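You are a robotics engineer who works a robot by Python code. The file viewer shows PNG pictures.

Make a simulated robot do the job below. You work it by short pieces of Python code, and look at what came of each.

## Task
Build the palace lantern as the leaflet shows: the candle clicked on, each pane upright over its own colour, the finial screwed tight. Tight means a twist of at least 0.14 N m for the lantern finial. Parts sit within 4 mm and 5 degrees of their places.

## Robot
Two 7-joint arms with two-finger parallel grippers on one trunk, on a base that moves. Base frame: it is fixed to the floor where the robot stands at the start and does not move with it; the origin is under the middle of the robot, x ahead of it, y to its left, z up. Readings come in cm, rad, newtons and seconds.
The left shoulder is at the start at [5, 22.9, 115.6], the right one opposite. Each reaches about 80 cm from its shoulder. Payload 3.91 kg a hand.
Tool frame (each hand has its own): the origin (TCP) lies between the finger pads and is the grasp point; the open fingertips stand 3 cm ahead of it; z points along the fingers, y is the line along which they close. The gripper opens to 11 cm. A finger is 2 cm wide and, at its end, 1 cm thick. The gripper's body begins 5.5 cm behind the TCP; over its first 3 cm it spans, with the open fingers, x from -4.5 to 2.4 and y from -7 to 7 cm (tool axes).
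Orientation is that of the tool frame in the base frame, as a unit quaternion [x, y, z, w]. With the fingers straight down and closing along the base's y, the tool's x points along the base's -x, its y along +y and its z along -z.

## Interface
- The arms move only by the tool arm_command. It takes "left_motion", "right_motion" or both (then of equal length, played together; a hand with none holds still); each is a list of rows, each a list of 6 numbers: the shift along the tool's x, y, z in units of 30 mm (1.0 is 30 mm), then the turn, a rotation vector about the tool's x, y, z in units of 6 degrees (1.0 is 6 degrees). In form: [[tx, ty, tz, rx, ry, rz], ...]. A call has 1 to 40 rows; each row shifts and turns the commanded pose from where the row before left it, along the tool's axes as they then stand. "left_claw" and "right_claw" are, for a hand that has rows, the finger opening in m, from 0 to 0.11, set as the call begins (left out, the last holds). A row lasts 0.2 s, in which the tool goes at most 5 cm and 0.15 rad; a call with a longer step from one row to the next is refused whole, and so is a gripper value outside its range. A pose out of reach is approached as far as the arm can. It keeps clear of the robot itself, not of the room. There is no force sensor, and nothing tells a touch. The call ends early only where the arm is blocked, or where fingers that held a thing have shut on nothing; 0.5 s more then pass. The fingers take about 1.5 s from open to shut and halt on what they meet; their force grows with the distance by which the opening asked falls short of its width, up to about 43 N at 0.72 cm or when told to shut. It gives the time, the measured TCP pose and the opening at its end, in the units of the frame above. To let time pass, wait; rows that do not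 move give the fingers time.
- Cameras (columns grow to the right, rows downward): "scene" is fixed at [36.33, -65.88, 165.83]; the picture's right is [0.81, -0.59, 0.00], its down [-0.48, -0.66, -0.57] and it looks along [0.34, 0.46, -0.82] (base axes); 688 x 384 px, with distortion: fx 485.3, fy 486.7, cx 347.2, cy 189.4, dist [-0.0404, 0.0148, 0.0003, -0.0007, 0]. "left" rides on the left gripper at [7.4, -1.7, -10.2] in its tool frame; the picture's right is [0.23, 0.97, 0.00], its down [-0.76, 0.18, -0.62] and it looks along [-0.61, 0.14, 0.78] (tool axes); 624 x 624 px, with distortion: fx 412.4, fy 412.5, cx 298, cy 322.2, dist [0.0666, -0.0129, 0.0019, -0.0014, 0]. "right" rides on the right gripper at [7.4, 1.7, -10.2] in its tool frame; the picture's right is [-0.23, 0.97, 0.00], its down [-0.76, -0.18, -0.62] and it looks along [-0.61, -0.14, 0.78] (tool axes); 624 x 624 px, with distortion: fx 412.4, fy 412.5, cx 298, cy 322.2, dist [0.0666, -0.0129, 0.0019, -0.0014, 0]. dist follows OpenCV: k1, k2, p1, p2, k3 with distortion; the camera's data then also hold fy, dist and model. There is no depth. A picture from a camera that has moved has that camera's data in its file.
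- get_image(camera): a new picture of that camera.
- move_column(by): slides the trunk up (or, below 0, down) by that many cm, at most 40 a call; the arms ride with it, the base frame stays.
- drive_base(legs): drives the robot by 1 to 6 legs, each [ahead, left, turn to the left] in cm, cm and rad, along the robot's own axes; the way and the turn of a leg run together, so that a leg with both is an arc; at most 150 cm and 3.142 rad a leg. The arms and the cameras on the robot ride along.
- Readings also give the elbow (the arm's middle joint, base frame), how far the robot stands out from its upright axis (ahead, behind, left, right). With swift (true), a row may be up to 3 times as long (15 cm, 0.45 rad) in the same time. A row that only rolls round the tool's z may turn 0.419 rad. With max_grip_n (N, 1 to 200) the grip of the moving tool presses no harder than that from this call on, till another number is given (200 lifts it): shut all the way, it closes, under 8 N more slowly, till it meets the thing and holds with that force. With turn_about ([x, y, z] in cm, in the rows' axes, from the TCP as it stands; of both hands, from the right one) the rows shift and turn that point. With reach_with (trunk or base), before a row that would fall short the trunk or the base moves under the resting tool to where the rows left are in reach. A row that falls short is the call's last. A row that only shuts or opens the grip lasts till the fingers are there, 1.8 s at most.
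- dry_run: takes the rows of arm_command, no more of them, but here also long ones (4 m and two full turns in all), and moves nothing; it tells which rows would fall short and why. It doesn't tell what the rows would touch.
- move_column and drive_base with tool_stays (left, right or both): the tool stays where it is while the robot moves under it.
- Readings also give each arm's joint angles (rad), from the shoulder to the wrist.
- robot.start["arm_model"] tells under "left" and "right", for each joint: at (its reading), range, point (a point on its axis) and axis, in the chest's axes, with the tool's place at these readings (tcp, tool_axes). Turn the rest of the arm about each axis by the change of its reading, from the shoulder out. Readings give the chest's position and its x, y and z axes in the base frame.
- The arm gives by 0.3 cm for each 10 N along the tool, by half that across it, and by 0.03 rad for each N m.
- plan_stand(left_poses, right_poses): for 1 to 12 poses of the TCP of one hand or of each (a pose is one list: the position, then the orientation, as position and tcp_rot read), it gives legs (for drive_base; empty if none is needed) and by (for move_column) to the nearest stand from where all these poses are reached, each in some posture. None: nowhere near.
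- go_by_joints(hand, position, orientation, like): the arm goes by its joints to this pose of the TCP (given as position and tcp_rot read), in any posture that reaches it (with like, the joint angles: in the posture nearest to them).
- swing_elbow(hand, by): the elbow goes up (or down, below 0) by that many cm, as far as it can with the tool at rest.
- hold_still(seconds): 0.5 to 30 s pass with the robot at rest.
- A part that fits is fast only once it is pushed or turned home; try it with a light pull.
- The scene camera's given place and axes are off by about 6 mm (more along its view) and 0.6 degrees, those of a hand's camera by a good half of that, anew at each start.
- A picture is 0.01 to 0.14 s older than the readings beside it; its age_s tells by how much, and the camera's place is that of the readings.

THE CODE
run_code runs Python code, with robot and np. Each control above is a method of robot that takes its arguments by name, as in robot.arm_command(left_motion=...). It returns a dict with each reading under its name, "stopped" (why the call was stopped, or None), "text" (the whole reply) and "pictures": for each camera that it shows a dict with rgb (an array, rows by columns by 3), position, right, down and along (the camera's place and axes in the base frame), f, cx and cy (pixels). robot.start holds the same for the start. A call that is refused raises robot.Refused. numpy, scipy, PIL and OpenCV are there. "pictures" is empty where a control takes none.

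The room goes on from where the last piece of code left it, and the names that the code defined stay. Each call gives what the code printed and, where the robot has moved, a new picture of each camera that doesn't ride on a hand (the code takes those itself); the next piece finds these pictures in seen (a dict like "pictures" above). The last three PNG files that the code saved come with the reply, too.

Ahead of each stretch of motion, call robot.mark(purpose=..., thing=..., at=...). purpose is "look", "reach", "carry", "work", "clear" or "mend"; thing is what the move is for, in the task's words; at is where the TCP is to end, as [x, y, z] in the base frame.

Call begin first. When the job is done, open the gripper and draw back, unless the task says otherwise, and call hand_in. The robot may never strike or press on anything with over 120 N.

Request:
begin()

```text
The code runs in /workdir/runs/start0.
time: 0.0
left_position: [35.18, -2.2, 104.59]
left_tcp_rot: [0.0, 1.0, 0.0, 0.001]
left_gripper_width: 11.01
left_joint angles: [1.766, 0.223, -1.506, 1.845, -1.358, 1.621, -1.51]
left_elbow: [35.21, 27.98, 121.98]
right_position: [31.53, -40.87, 109.84]
right_tcp_rot: [0.0, 1.0, 0.0, 0.001]
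right_gripper_width: 11.0
right_joint angles: [0.892, 1.527, -0.405, 2.066, -1.349, 2.009, -2.569]
right_elbow: [7.74, -54.03, 115.76]
trunk travel left (down, up): [-37.6, 12.7]
robot x, y, heading: [0.34, -0.06, 0.004]
stands out: [41.3, 29.5, 32.7, 60.0]
chest position: [-0.02, 0.07, 115.6]
chest axes: [[1.0, 0.0, 0.0], [0.0, 1.0, 0.0], [0.0, 0.0, 1.0]]
at 0 s; pictures: scene
```

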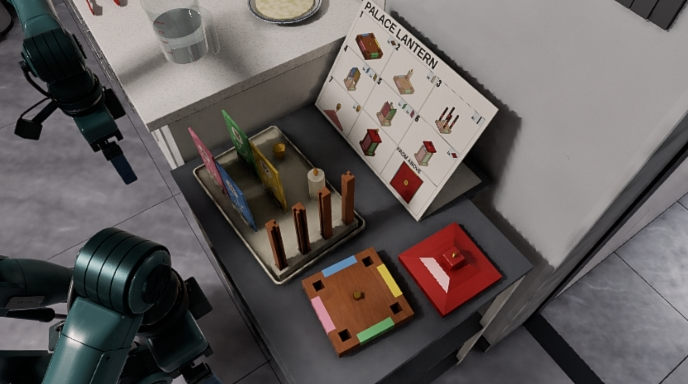

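```python
import cv2, numpy as np
from PIL import Image
print(robot.start.keys())
print(robot.start['text'] if 'text' in robot.start else '')
print(robot.start['arm_model'])
P={}
for c in ['scene','left','right']:
    r=robot.get_image(camera=c)
    P[c]=r['pictures'][c]
    print(c,{k:v for k,v in P[c].items() if k!='rgb'})
Image.fromarray(P['scene']['rgb']).resize((688*3,384*3),Image.LANCZOS).save('s.png')
Image.fromarray(P['left']['rgb']).save('l.png')
Image.fromarray(P['right']['rgb']).save('r.png')
```

```text
dict_keys(['stopped', 'text', 'time', 'left_position', 'left_tcp_rot', 'left_gripper_width', 'left_joint angles', 'left_elbow', 'right_position', 'right_tcp_rot', 'right_gripper_width', 'right_joint angles', 'right_elbow', 'trunk travel left (down, up)', 'robot x, y, heading', 'stands out', 'chest position', 'chest axes', 'pictures', 'arm_model'])
time: 0.0
left_position: [35.18, -2.2, 104.59]
left_tcp_rot: [0.0, 1.0, 0.0, 0.001]
left_gripper_width: 11.01
left_joint angles: [1.766, 0.223, -1.506, 1.845, -1.358, 1.621, -1.51]
left_elbow: [35.21, 27.98, 121.98]
right_position: [31.53, -40.87, 109.84]
right_tcp_rot: [0.0, 1.0, 0.0, 0.001]
right_gripper_width: 11.0
right_joint angles: [0.892, 1.527, -0.405, 2.066, -1.349, 2.009, -2.569]
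right_elbow: [7.74, -54.03, 115.76]
trunk travel left (down, up): [-37.6, 12.7]
robot x, y, heading: [0.34, -0.06, 0.004]
stands out: [41.3, 29.5, 32.7, 60.0]
chest position: [-0.02, 0.07, 115.6]
chest axes: [[1.0, 0.0, 0.0], [0.0, 1.0, 0.0], [0.0, 0.0, 1.0]]
{'left': {'at': [1.76715, 0.22375, -1.50639, 1.84429, -1.35734, 1.62159, -1.50919], 'range': [[-1.15192, 2.96706], [-0.40143, 2.56563], [-2.56563, 2.56563], [0.03491, 2.51327], [-2.86234, 2.86234], [-2.00713, 2.00713], [-3.00197, 3.00197]], 'point': [[5.0, 16.46, 0.0], [5.0, 22.9, 0.0], [13.89, 24.96, 1.77], [35.06, 27.83, 6.11], [36.42, 18.17, 7.02], [35.17, -2.17, 8.06], [35.17, -2.17, 2.56]], 'axis': [[0.0, -1.0, 0.0], [-0.195, 0.0, 0.9808], [-0.9563, -0.222, -0.1902], [0.2086, -0.0627, -0.976], [0.0613, 0.9968, -0.0509], [0.9981, -0.0613, 0.0002], [-0.0002, 0.0002, 1.0]], 'slides': [False, False, False, False, False, False, False], 'tcp': [35.17, -2.17, -10.94], 'tool_axes': [[-1.0, -0.0002, -0.0002], [-0.0002, 1.0, -0.0002], [0.0002, -0.0002, -1.0]]}, 'right': {'at': [0.89134, 1.52804, -0.40439, 2.06664, -1.34931, 2.00922, -2.56947], 'range': [[-1.15192, 2.96706], [-0.40143, 2.56563], [-2.56563, 2.56563], [0.03491, 2.51327], [-2.86234, 2.86234], [-2.00713, 2.00713], [-3.00197, 3.00197]], 'point': [[5.0, -16.46, 0.0], [5.0, -22.9, 0.0], [5.31, -32.19, -0.25], [7.8, -53.84, 0.1], [16.01, -50.87, 4.58], [31.53, -40.87, 13.24], [31.53, -40.87, 7.74]], 'axis': [[0.0, -1.0, 0.0], [-0.6283, 0.0, -0.7779], [0.0333, -0.9991, -0.0269], [-0.4674, -0.0393, 0.8832], [0.7612, 0.4902, 0.4246], [-0.5413, 0.8408, -0.0002], [0.0003, -0.0001, -1.0]], 'slides': [False, False, False, False, False, False, False], 'tcp': [31.54, -40.88, -5.76], 'tool_axes': [[-1.0, 0.0001, -0.0003], [0.0001, 1.0, -0.0001], [0.0003, -0.0001, -1.0]]}}
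scene {'position': array([ 36.33, -65.88, 165.83]), 'right': array([ 0.8081, -0.589 ,  0.    ]), 'down': array([-0.4845, -0.6647, -0.5686]), 'along': array([ 0.335 ,  0.4595, -0.8226]), 'f': 485.3, 'cx': 347.2, 'cy': 189.4, 'fy': 486.7, 'dist': array([-0.0404,  0.0148,  0.0003, -0.0007,  0.    ]), 'model': 'radial', 'age_s': 0.024}
left {'position': array([ 27.82,  -3.92, 114.75]), 'right': array([-2.269e-01,  9.739e-01, -5.000e-04]), 'down': array([0.762 , 0.1778, 0.6227]), 'along': array([ 0.6065,  0.1409, -0.7825]), 'f': 412.4, 'cx': 298.0, 'cy': 322.2, 'fy': 412.5, 'dist': array([ 0.0666, -0.0129,  0.0019, -0.0014,  0.    ]), 'model': 'radial', 'age_s': 0.031}
right {'position': array([ 24.07, -39.14, 119.81]), 'right': array([0.2266, 0.974 , 0.    ]), 'down': array([ 0.7605, -0.177 ,  0.6247]), 'along': array([ 0.6085, -0.1415, -0.7808]), 'f': 412.4, 'cx': 298.0, 'cy': 322.2, 'fy': 412.5, 'dist': array([ 0.0666, -0.0129,  0.0019, -0.0014,  0.    ]), 'model': 'radial', 'age_s': 0.023}
at 0 s; pictures: l.png, r.png
```

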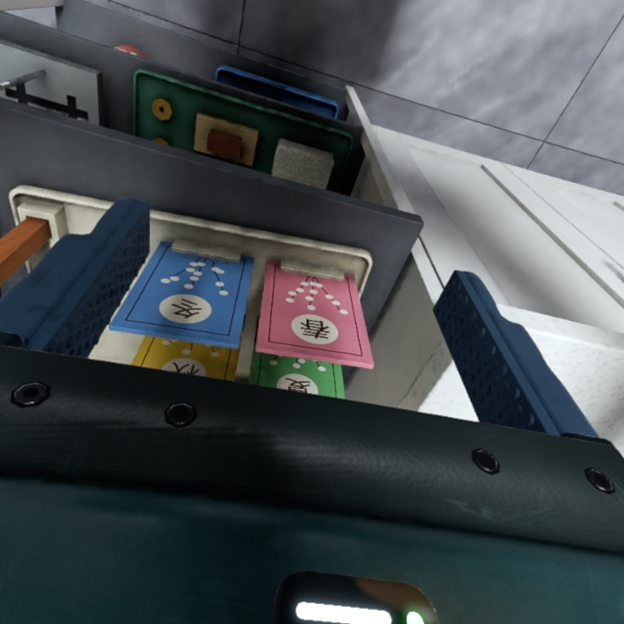

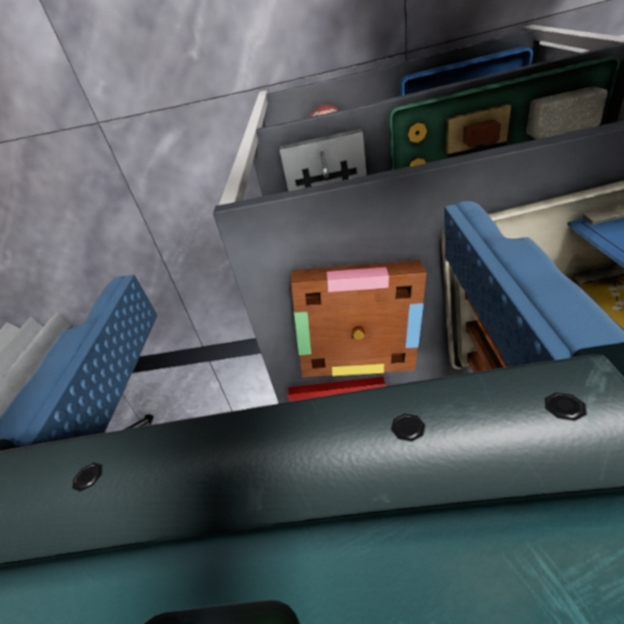

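```python
def avg(cam,n=8):
    ims=[]
    for i in range(n):
        p=robot.get_image(camera=cam)['pictures'][cam]
        ims.append(p['rgb'].astype(float))
    p=dict(p); p['rgb']=np.clip(np.mean(ims,0),0,255).astype(np.uint8)
    return p
def crop(p,box,s,name):
    im=Image.fromarray(p['rgb']).crop(box)
    im=im.resize((int(im.width*s),int(im.height*s)),Image.BICUBIC); im.save(name)
S0=avg('scene',16)
crop(S0,(305,0,505,225),6,'a.png')
crop(S0,(180,95,380,295),6,'b.png')
crop(S0,(290,210,520,370),6,'c.png')
```

```text
at 0 s; pictures: a.png, b.png, c.png
```

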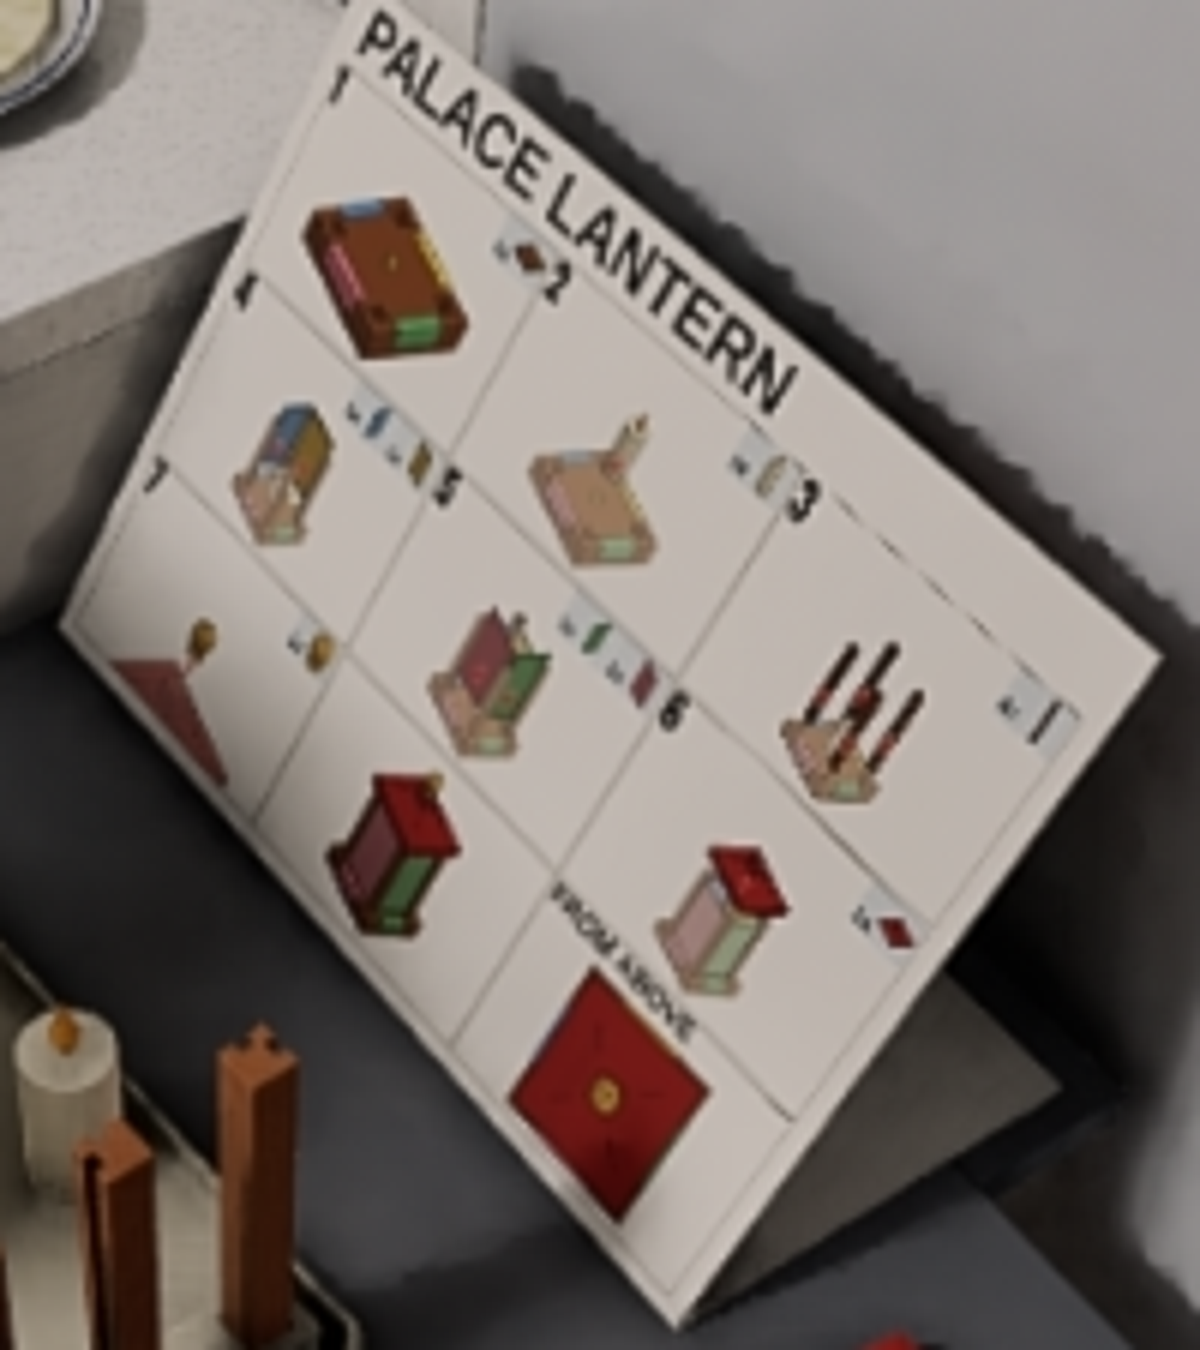

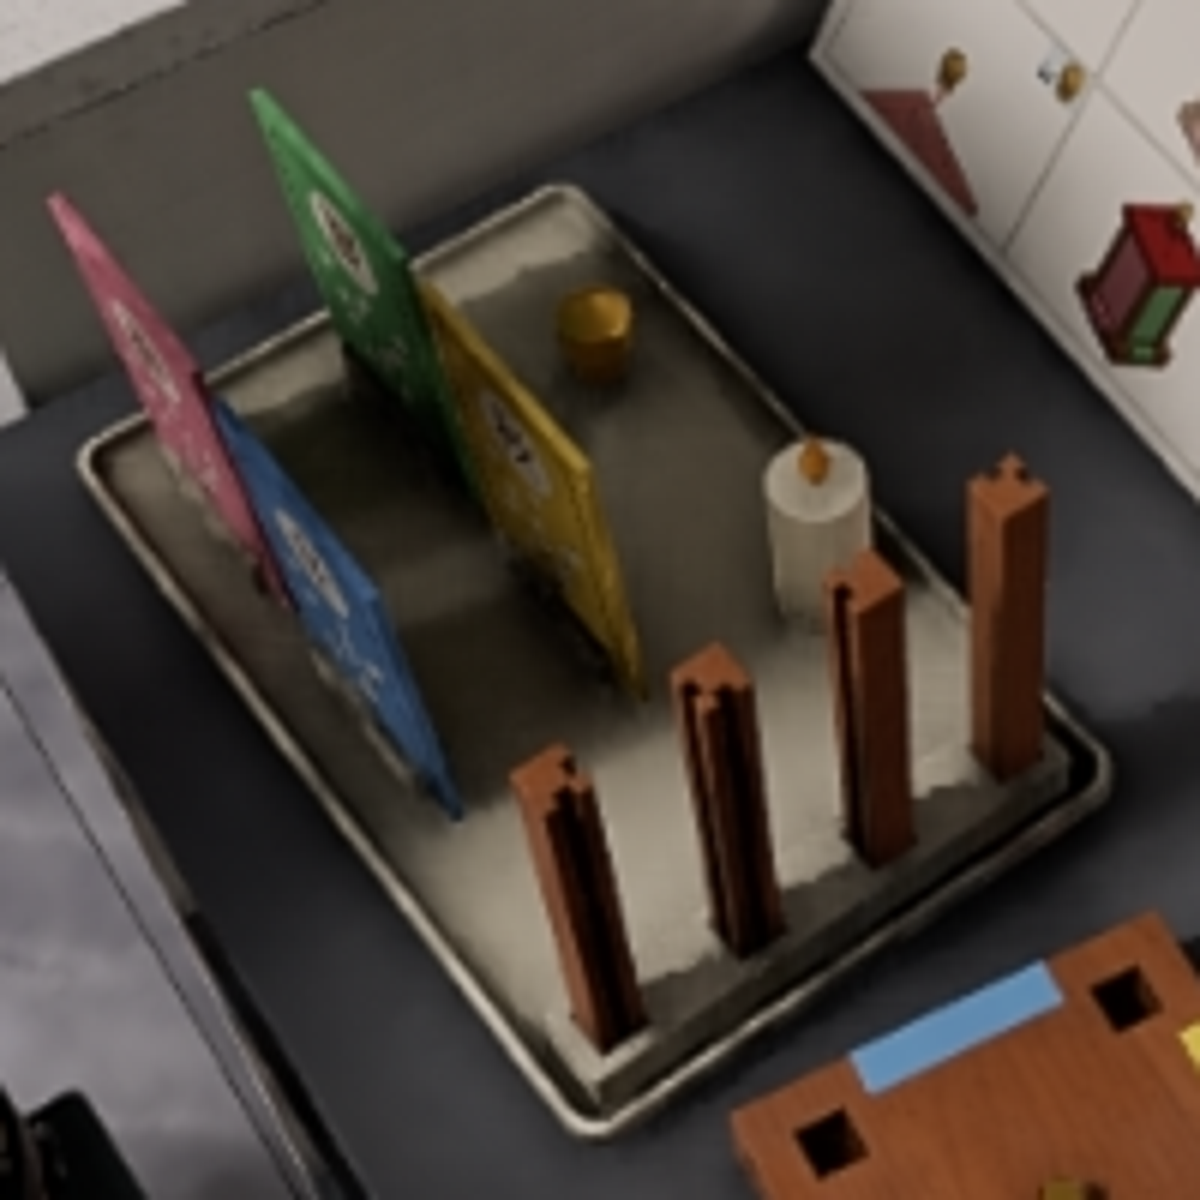

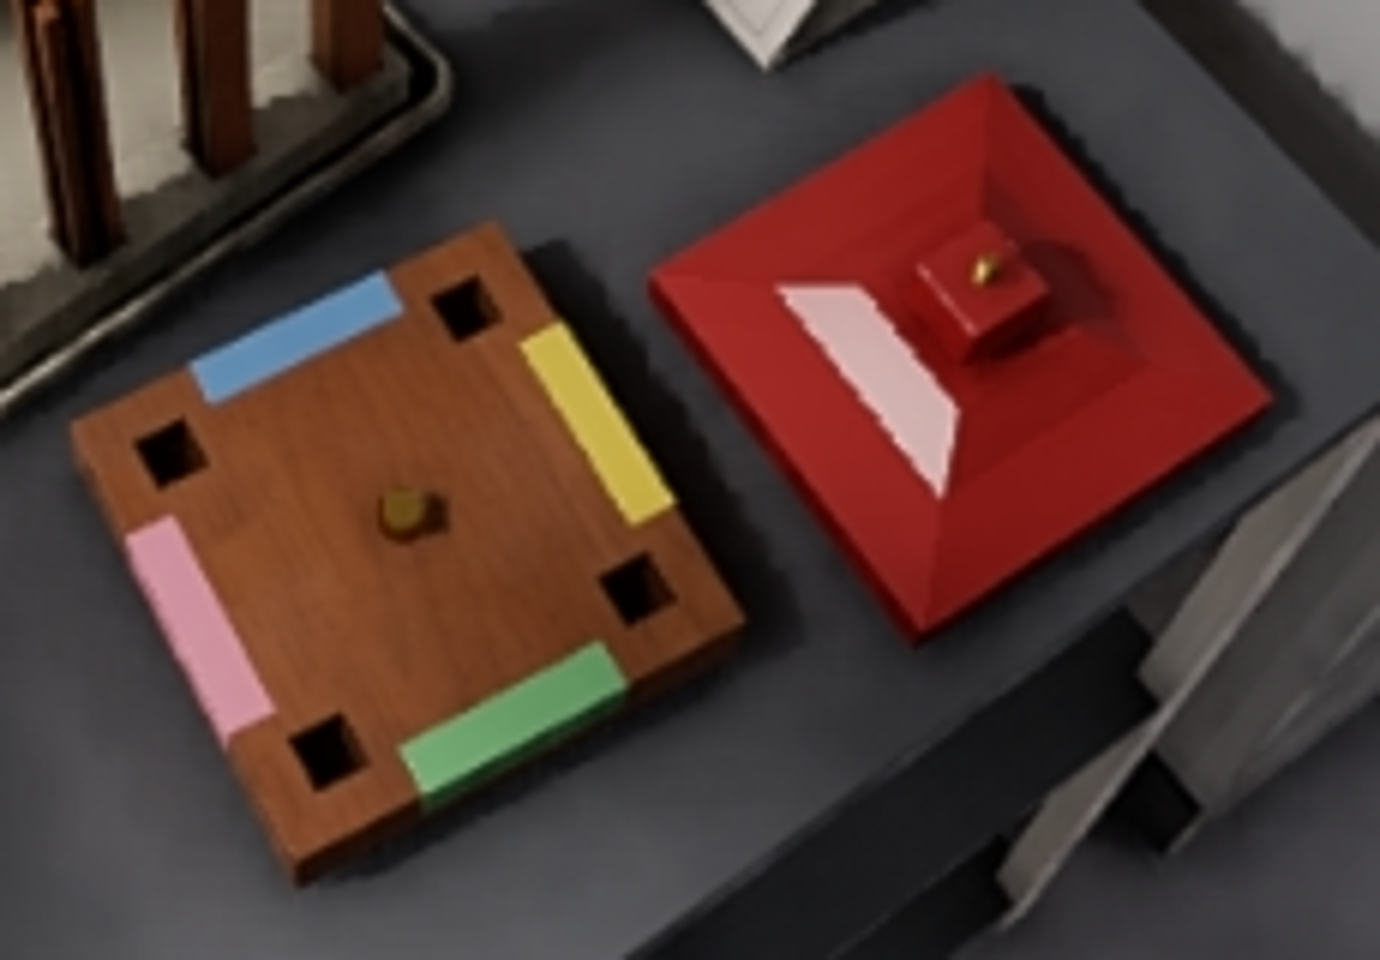

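```python
R0=avg('right',8); L0=avg('left',8)
crop(R0,(270,240,510,420),6,'a.png')
crop(L0,(0,170,440,420),3.2,'b.png')
# rectify leaflet
src=np.float32([[305+350/6,0-5/6*0],[305+1163/6,655/6],[305+680/6,1332/6],[305+58/6,625/6]])
src[0]=[305+365/6,-30/6]
H=cv2.getPerspectiveTransform(src-0.5,np.float32([[0,0],[1400,0],[1400,1100],[0,1100]]))
w=cv2.warpPerspective(S0['rgb'],H,(1400,1100),flags=cv2.INTER_CUBIC)
Image.fromarray(w).save('c.png')
```

```text
at 0 s; pictures: a.png, b.png, c.png
```

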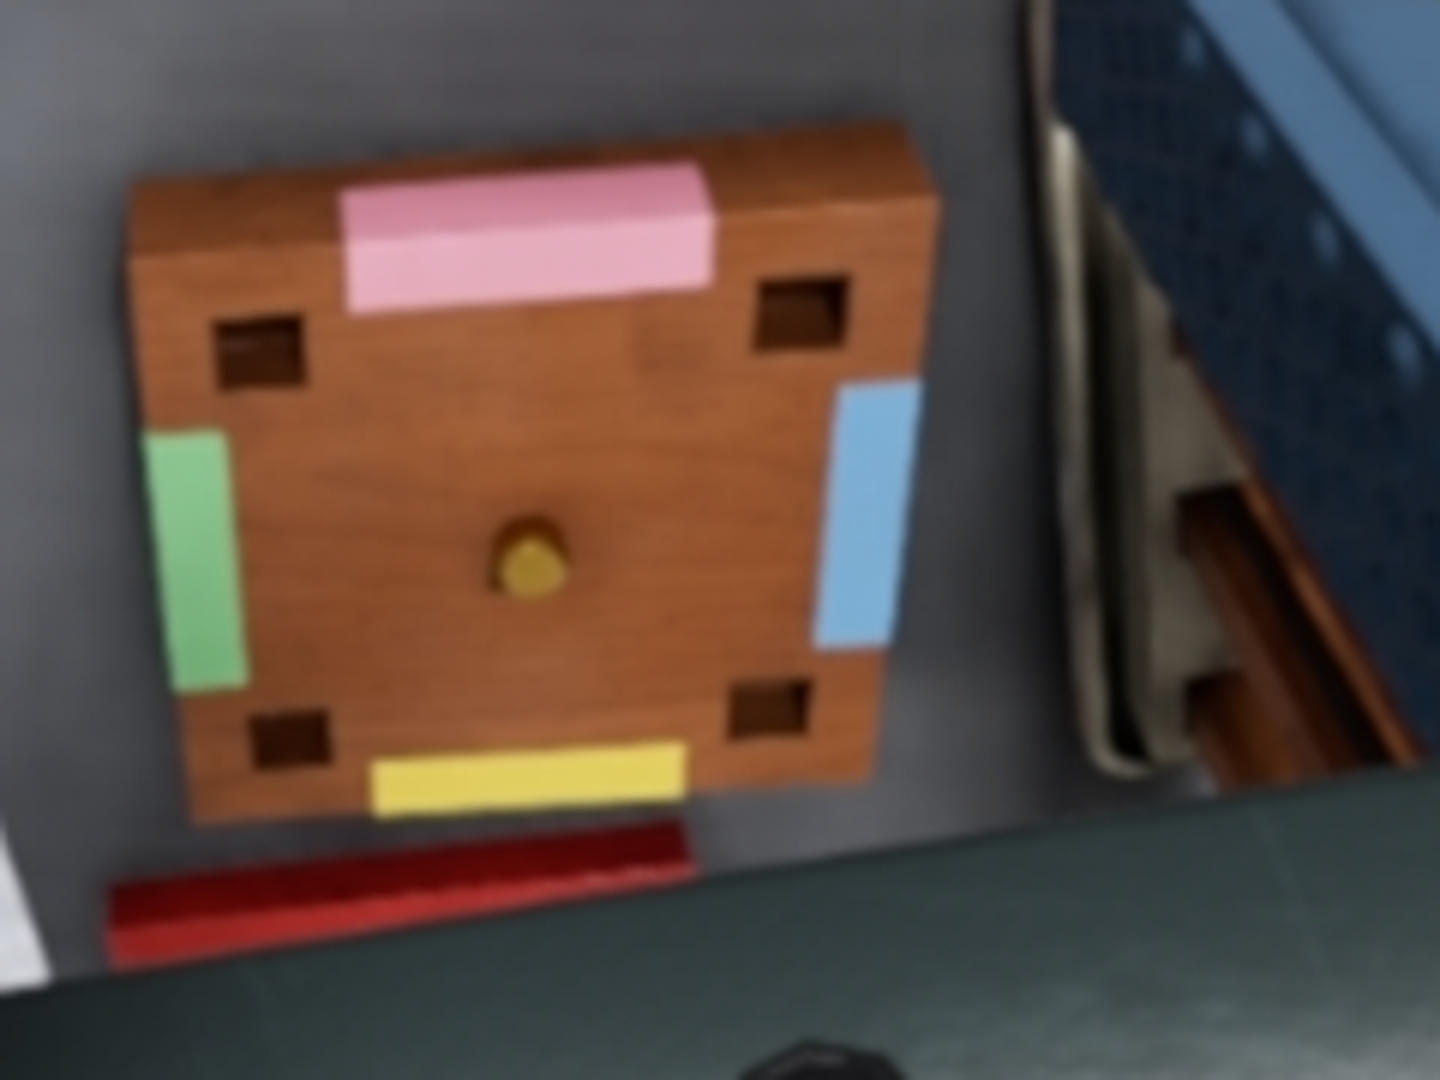

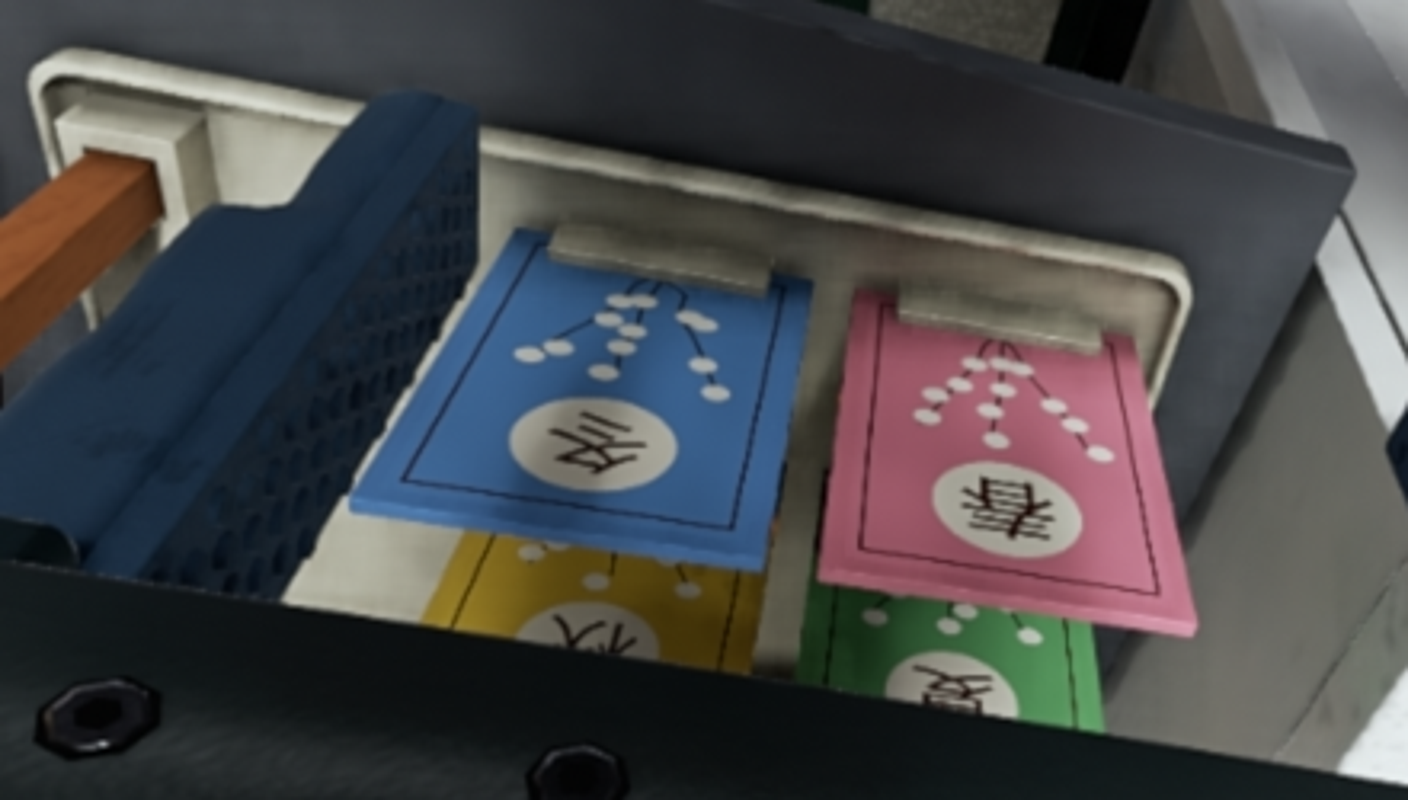

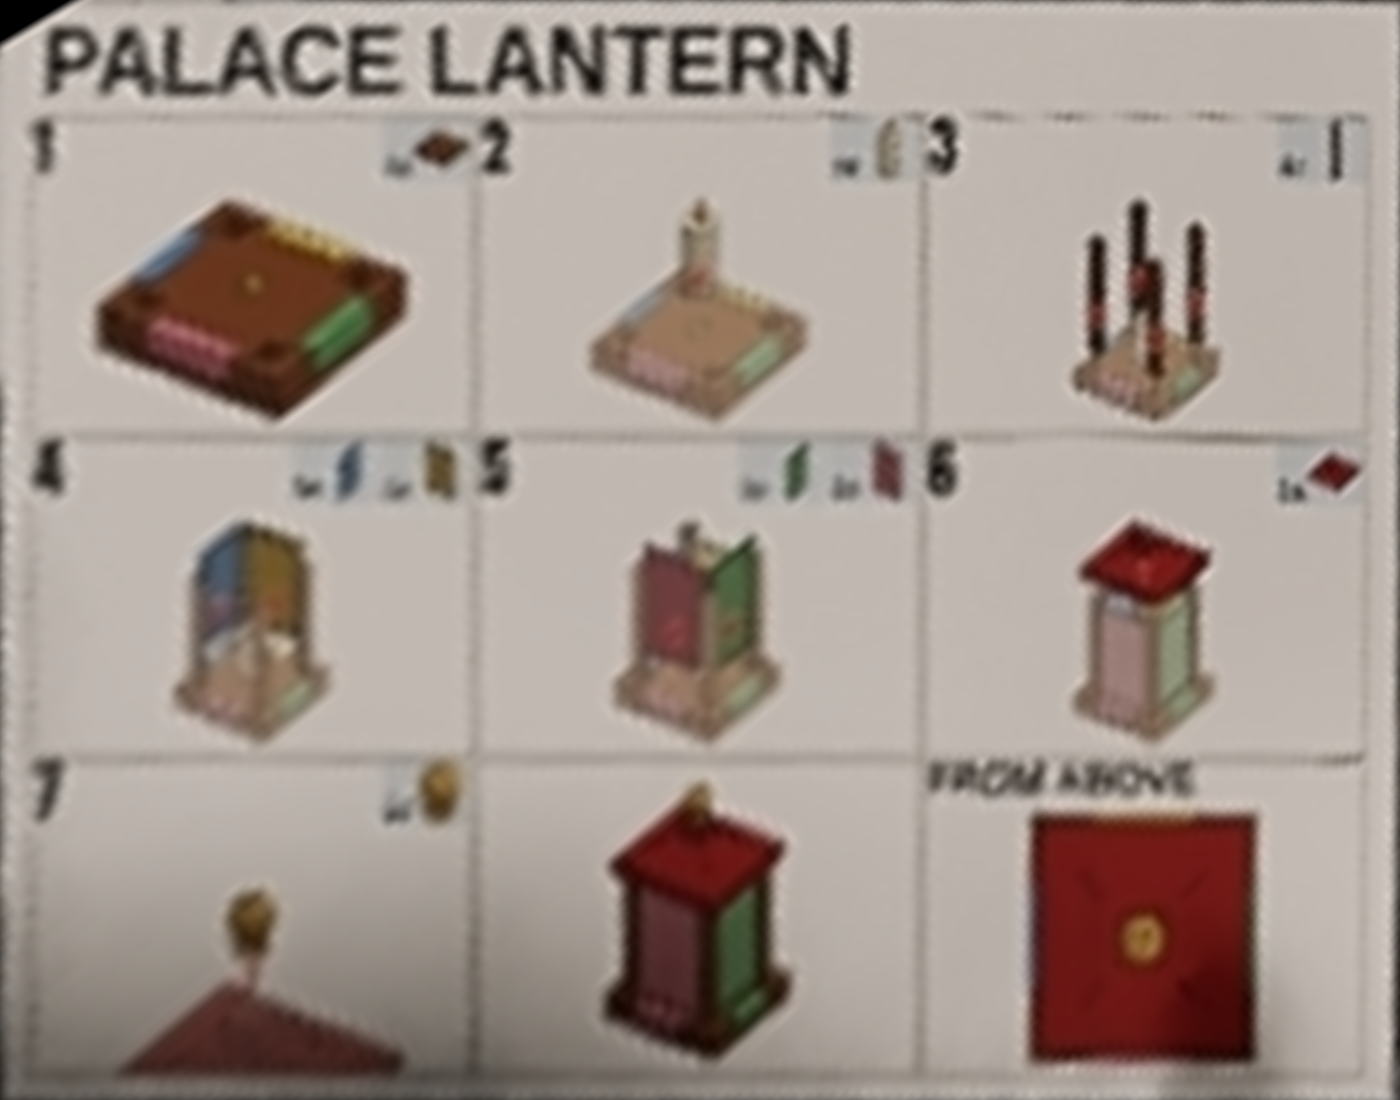

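```python
from scipy.spatial.transform import Rotation as Rot
from scipy.optimize import least_squares
np.set_printoptions(precision=3,suppress=True,linewidth=150)
def Kmat(p): return np.array([[p['f'],0,p['cx']],[0,p['fy'],p['cy']],[0,0,1.]])
def Rc(p):
    M=np.array([p['right'],p['down'],p['along']]).T
    U,_,Vt=np.linalg.svd(M); return U@Vt
def ray(p,uv):
    n=cv2.undistortPoints(np.array([[uv]],float),Kmat(p),np.array(p['dist'],float))[0,0]
    d=Rc(p)@np.array([n[0],n[1],1]); return np.array(p['position'],float),d/np.linalg.norm(d)
def proj(p,X):
    X=np.atleast_2d(np.array(X,float))
    c=(X-p['position'])@Rc(p)
    x=c[:,0]/c[:,2]; y=c[:,1]/c[:,2]; k1,k2,p1,p2,k3=p['dist']; r2=x*x+y*y
    q=1+k1*r2+k2*r2*r2
    xd=x*q+2*p1*x*y+p2*(r2+2*x*x); yd=y*q+p1*(r2+2*y*y)+2*p2*x*y
    return np.stack([p['f']*xd+p['cx'],p['fy']*yd+p['cy']],1)
def onz(p,uv,z):
    o,d=ray(p,uv); return o+d*(z-o[2])/d[2]
def tri(*obs):
    A=np.zeros((3,3));b=np.zeros(3)
    for p,uv in obs:
        o,d=ray(p,uv); M=np.eye(3)-np.outer(d,d); A+=M;b+=M@o
    X=np.linalg.solve(A,b)
    return X,[float(np.round(np.linalg.norm(np.cross(X-ray(p,uv)[0],ray(p,uv)[1])),2)) for p,uv in obs]
def cp(box,s,u,v): return (box[0]+u/s-0.5, box[1]+v/s-0.5)
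sb=(290,210); rb=(270,240); st=(180,95); lb=(0,170)
pairs={'base near-right':((298,858),(130,258)),'base near-left':((70,428),(940,197)),'base far-left':((497,220),(872,779)),'base far-right':((746,620),(195,825)),
'h nr':((327,751),(260,352)),'h nl':((171,455),(801,313)),'h fl':((465,309),(769,709)),'h fr':((635,588),(290,740)),'peg':((402,510),(531,568))}
for k,(a,b) in pairs.items():
    print(k,*tri((S0,cp(sb,6,*a)),(R0,cp(rb,6,*b))))
for k,(a,b) in {'blue top r':((378,592),(352,505)),'blue top l':((218,400),(765,563)),'pink top l':((54,197),(1196,630)),'pink top r':((200,372),(820,578)),'blue bot r':((458,818),(515,230))}.items():
    print(k,*tri((S0,cp(st,6,*a)),(L0,cp(lb,3.2,*b))))
print('table corner',*tri((S0,(171,172)),(L0,cp(lb,3.2,1354,172))))
```

```text
base near-right [ 49.439 -45.476  80.207] [0.42, 0.42]
base near-left [ 51.54  -30.35   80.156] [0.44, 0.44]
base far-left [ 67.104 -32.366  79.86 ] [0.46, 0.46]
base far-right [ 64.679 -47.69   80.277] [0.36, 0.36]
h nr [ 51.955 -43.484  80.439] [0.4, 0.4]
h nl [ 53.566 -33.041  80.243] [0.47, 0.47]
h fl [ 64.144 -34.457  80.145] [0.49, 0.49]
h fr [ 62.546 -44.976  80.311] [0.43, 0.43]
peg [ 58.105 -39.027  81.082] [0.46, 0.46]
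blue top r [ 50.438 -13.093  90.559] [0.18, 0.18]
blue top l [49.892 -3.48  90.762] [0.16, 0.16]
pink top l [49.334  7.377 91.155] [0.2, 0.2]
pink top r [49.962 -2.12  90.846] [0.13, 0.13]
blue bot r [ 50.756 -13.068  76.154] [0.14, 0.14]
table corner [42.778 12.45  75.805] [0.03, 0.03]
at 0 s; pictures: none, as the robot has not moved
```

```python
def vert(p,uvb,uvt,zb):
    B=onz(p,uvb,zb); o,d=ray(p,uvt); t=np.dot(B[:2]-o[:2],d[:2])/np.dot(d[:2],d[:2]); return B,o+t*d
for k,(b,t) in {'p1':((605,1052),(540,818)),'p2':((743,957),(706,715)),'p3':((875,867),(860,615)),'p4':((1003,782),(1003,520))}.items():
    print(k,*vert(S0,cp(st,6,*b),cp(st,6,*t),78.0))
print('yellow',*vert(S0,cp(st,6,642,698),cp(st,6,585,462),76.2))
print('green top l',onz(S0,cp(st,6,256,92),90.7), 'r',onz(S0,cp(st,6,408,258),90.7))
print('candle',*vert(S0,cp(st,6,825,600),cp(st,6,816,480),76.2))
print('candle top edges',onz(S0,cp(st,6,765,483),82),onz(S0,cp(st,6,868,478),82))
print('finial',*vert(S0,cp(st,6,600,365),cp(st,6,594,310),76.2))
print('finial edges',onz(S0,cp(st,6,556,322),78.5),onz(S0,cp(st,6,635,318),78.5))
for u in [(650,275),(990,70),(1274,398),(918,632)]: print('roof',onz(S0,cp(sb,6,*u),77.5))
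for u in [(918,265),(990,222),(1048,288),(973,335),(985,275)]: print('knob',onz(S0,cp(sb,6,*u),83))
for u in [(171,172),(532,266),(315,104),(418,221),(296,383)]: print('table',u,onz(S0,u,75.8))
print('leaflet top',onz(S0,(499,109),100),onz(S0,(499,109),103),onz(S0,(481,181),75.8))
print('table corner R',onz(R0,(216,211),75.8))
print('counter',onz(S0,(147,124),90),onz(S0,(340,45),90))
crop(S0,(0,0,200,200),5,'a.png'); crop(S0,(0,200,320,384),4,'b.png')
crop(S0,(255,160,365,240),12,'c.png')
```

```text
p1 [ 50.058 -24.609  78.   ] [ 49.966 -24.579  93.483]
p2 [ 55.645 -24.368  78.   ] [ 55.702 -24.395  93.357]
p3 [ 61.181 -24.159  78.   ] [ 61.289 -24.223  93.476]
p4 [ 66.705 -24.023  78.   ] [ 66.716 -24.031  93.658]
yellow [ 58.8   -12.594  76.2  ] [ 58.464 -12.455  90.591]
green top l [57.51   8.376 90.7  ] r [58.069 -1.605 90.7  ]
candle [ 66.576 -12.96   76.2  ] [ 66.634 -12.993  83.677]
candle top edges [ 65.706 -10.949  82.   ] [ 68.806 -12.936  82.   ]
finial [65.655  1.485 76.2  ] [65.793  1.425 79.527]
finial edges [64.637  2.582 78.5  ] [67.219  0.943 78.5  ]
roof [ 71.053 -35.661  77.5  ]
roof [ 85.89  -36.553  77.5  ]
roof [ 84.835 -51.347  77.5  ]
roof [ 69.941 -50.279  77.5  ]
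knob [ 75.995 -42.304  83.   ]
knob [ 78.903 -42.534  83.   ]
knob [ 78.775 -45.344  83.   ]
knob [ 75.736 -45.136  83.   ]
knob [ 77.475 -43.826  83.   ]
table (171, 172) [42.804 12.486 75.8  ]
table (532, 266) [ 92.377 -53.23   75.8  ]
table (315, 104) [81.981 10.793 75.8  ]
table (418, 221) [ 80.481 -31.288  75.8  ]
table (296, 383) [ 41.079 -43.937  75.8  ]
leaflet top [ 96.877 -31.104 100.   ] [ 94.118 -32.689 103.   ] [ 99.137 -31.756  75.8  ]
table corner R [ 40.777 -52.429  75.8  ]
counter [42.945 14.87  90.   ] [90.572 11.454 90.   ]
at 0 s; pictures: a.png, b.png, c.png
```

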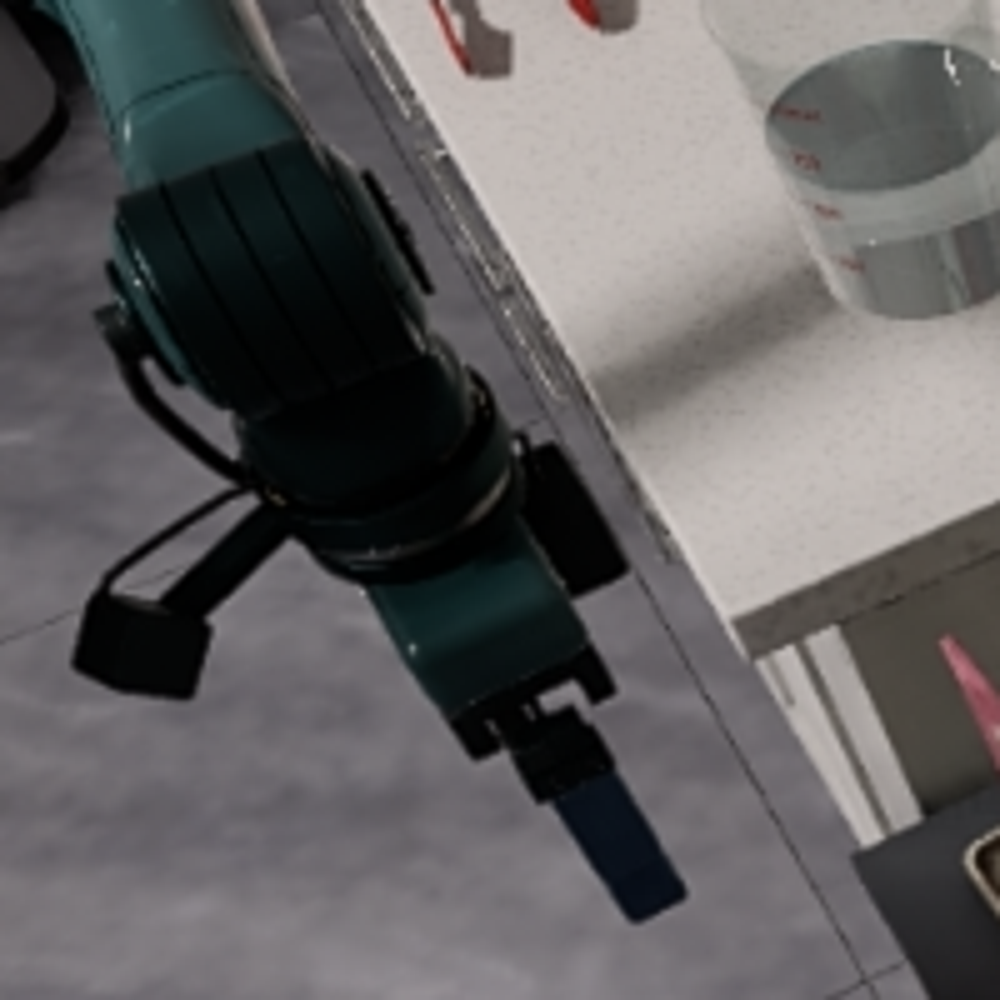

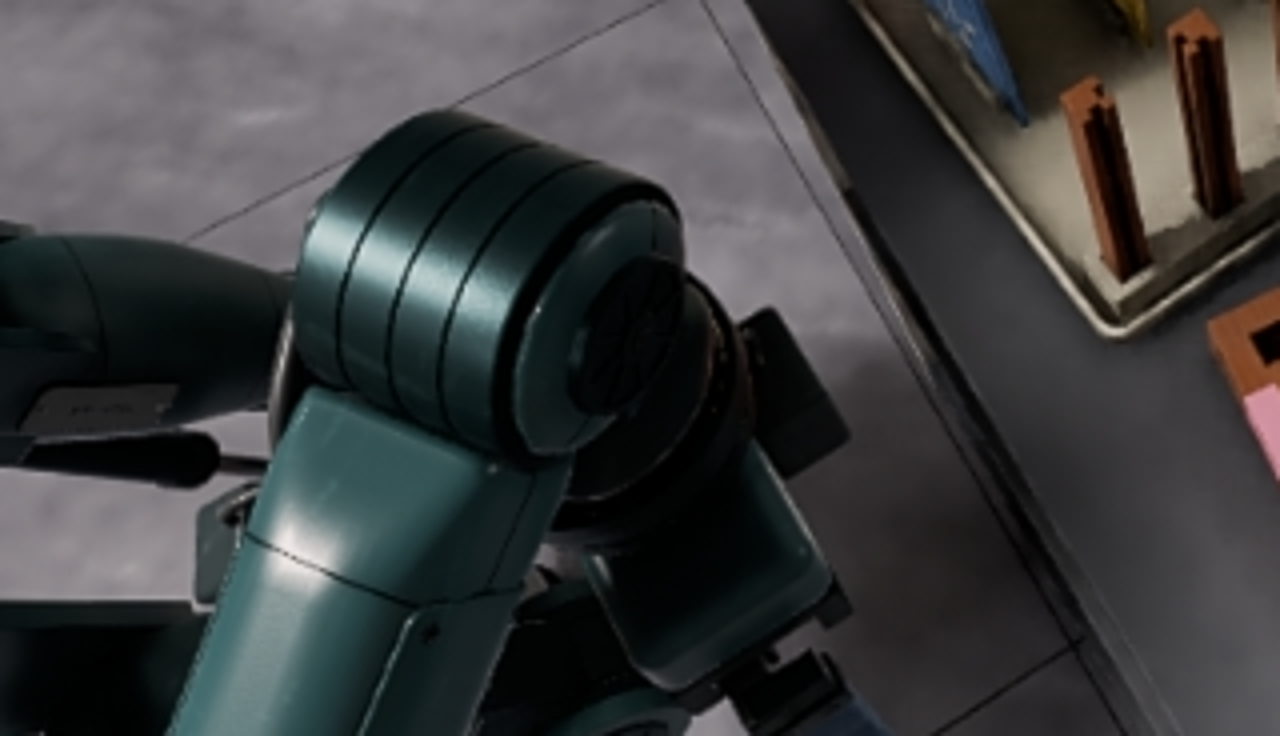

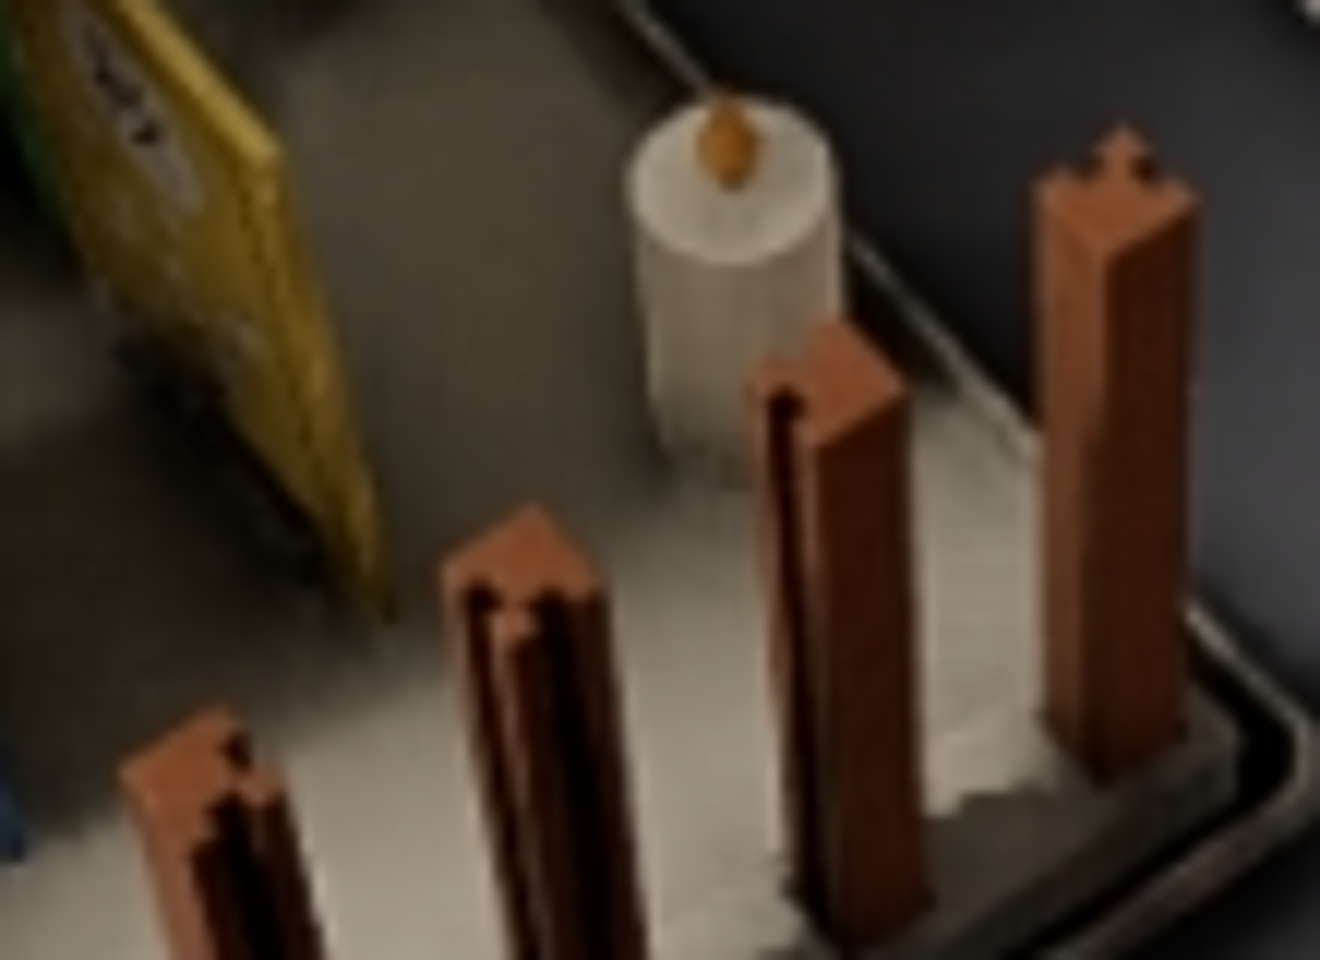

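```python
for z in (10,20,30,40): print(z,onz(S0,(205,365),z),onz(S0,(222,383),z))
AM=robot.start['arm_model']
def fk(hand,q,chest=np.array([0,0,115.6]),Rch=np.eye(3),allp=False):
    m=AM[hand]; R=np.eye(3); t=np.zeros(3); pts=[]
    for i in range(7):
        a=np.array(m['axis'][i]); a=a/np.linalg.norm(a); p=np.array(m['point'][i])
        pts.append(chest+Rch@(R@p+t))
        Ri=Rot.from_rotvec(a*(q[i]-m['at'][i])).as_matrix()
        t=t+R@(p-Ri@p); R=R@Ri
    P_=chest+Rch@(R@np.array(m['tcp'])+t); RR=Rch@R@np.array(m['tool_axes']).T
    return (P_,RR,pts) if allp else (P_,RR)
RD=np.diag([-1.,1,-1])
def ori(yaw,pitch=0,roll=0):
    # yaw about base z; pitch>0: fingers lean away from the camera side ; roll about tool x
    return Rot.from_euler('z',yaw,degrees=True).as_matrix()@RD@Rot.from_euler('y',-pitch,degrees=True).as_matrix()@Rot.from_euler('x',roll,degrees=True).as_matrix()
print(ori(0,30))
def pose(p,R): return [float(x) for x in p]+[float(x) for x in Rot.from_matrix(R).as_quat()]
def ik(hand,p,R,q0,chest,Rch=np.eye(3),w=0.02):
    m=AM[hand]; lo,hi=np.array(m['range']).T
    def f(q):
        P_,RR=fk(hand,q,chest,Rch)
        return np.r_[P_-p,30*Rot.from_matrix(RR@R.T).as_rotvec(),w*(q-q0)]
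    s=least_squares(f,np.clip(q0,lo+.03,hi-.03),bounds=(lo+.02,hi-.02))
    return s.x,np.linalg.norm(s.fun[:6])
poses=[pose((66.6,-13,83),ori(0)),pose((58,-39,86),ori(-8)),pose((67.7,-23,92),ori(0)),pose((64,-34.5,96),ori(-8)),
pose((50,-8,91),ori(90)),pose((58,3.4,91),ori(90)),pose((58,-44,110),ori(0)),pose((63,-40,110),ori(82)),pose((77.5,-43.8,84),ori(0)),pose((65.7,1.5,80),ori(0))]
print(robot.plan_stand(right_poses=poses))
print(robot.plan_stand(right_poses=poses[:-1],left_poses=poses[-1:]))
```

```text
10 [24.279 -6.576 10.   ] [ 26.057 -14.54   10.   ]
20 [ 25.053 -10.381  20.   ] [ 26.716 -17.835  20.   ]
30 [ 25.826 -14.187  30.   ] [ 27.375 -21.129  30.   ]
40 [ 26.599 -17.993  40.   ] [ 28.035 -24.424  40.   ]
[[-0.866  0.     0.5  ]
 [ 0.     1.     0.   ]
 [-0.5    0.    -0.866]]
{'stopped': None, 'text': 'legs: [[7.5, -7.5, 0.0], [0.0, 0.0, 0.524]]\nby: -10.0', 'legs': [[7.5, -7.5, 0.0], [0.0, 0.0, 0.524]], 'by': -10.0, 'pictures': {}}
{'stopped': None, 'text': 'legs: None\nby: None', 'legs': None, 'by': None, 'pictures': {}}
at 0 s; pictures: scene
```

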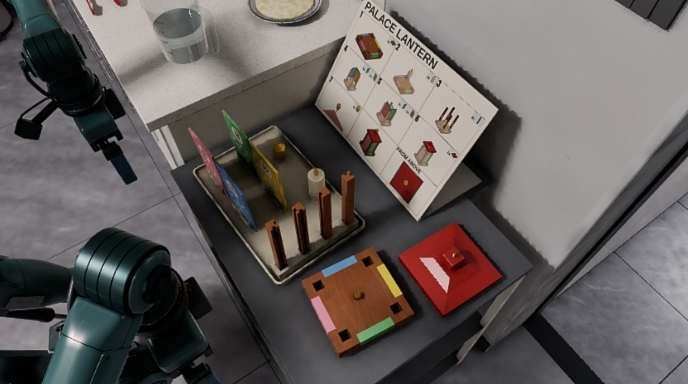

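```python
def bright(p,g=0.5):
    q=dict(p); q['rgb']=(255*(p['rgb']/255.)**g).astype(np.uint8); return q
crop(bright(S0,.45),(0,260,240,384),6,'a.png')
crop(bright(R0,.7),(0,0,624,460),2,'b.png')
for u in [(258,92),(530,28),(135,362),(255,347),(40,320),(0,330)]: print('R',u,onz(R0,u,0))
for u in [(350,87),(624,185),(375,125)]: print('L',u,onz(L0,u,0))
for hand in ('left','right'):
    q=np.array(AM[hand]['at']); 
    for e in (0.035,0.15,0.3,0.5,0.8):
        q[3]=e; _,_,pts=fk(hand,q,allp=True); print(hand,e,np.linalg.norm(pts[5]-pts[1]))
for z in (15,30):
    for u in [(0,350),(48,350),(150,362),(170,378),(0,262),(70,280)]: print(z,u,onz(S0,u,z))
```

```text
R (258, 92) [ 42.138 -53.724   0.   ]
R (530, 28) [44.703 11.178  0.   ]
R (135, 362) [ 122.432 -128.579    0.   ]
R (255, 347) [125.697 -80.004   0.   ]
R (40, 320) [  95.2  -151.33    0.  ]
R (0, 330) [  96.139 -167.703    0.   ]
L (350, 87) [43.14  12.534  0.   ]
L (624, 185) [49.722 92.621  0.   ]
L (375, 125) [49.675 21.308  0.   ]
left 0.035 61.0614974267601
left 0.15 61.12906159032583
left 0.3 60.9136696297566
left 0.5 60.09436901339498
left 0.8 57.74411943361012
right 0.035 61.06311997900833
right 0.15 61.130237810558434
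right 0.3 60.91425729450987
right 0.5 60.094166008413744
right 0.8 57.74273363446005
15 (0, 350) [-25.66   33.108  15.   ]
15 (48, 350) [-13.269  24.262  15.   ]
15 (150, 362) [11.342  2.184 15.   ]
15 (170, 378) [14.338 -5.765 15.   ]
15 (0, 262) [-17.791  64.758  15.   ]
15 (70, 280) [ 0.112 43.586 15.   ]
30 (0, 350) [-19.496  23.263  30.   ]
30 (48, 350) [-8.336 15.297 30.   ]
30 (150, 362) [13.827 -4.585 30.   ]
30 (170, 378) [ 16.525 -11.744  30.   ]
30 (0, 262) [-12.409  51.767  30.   ]
30 (70, 280) [ 3.713 32.7   30.   ]
at 0 s; pictures: a.png, b.png
```

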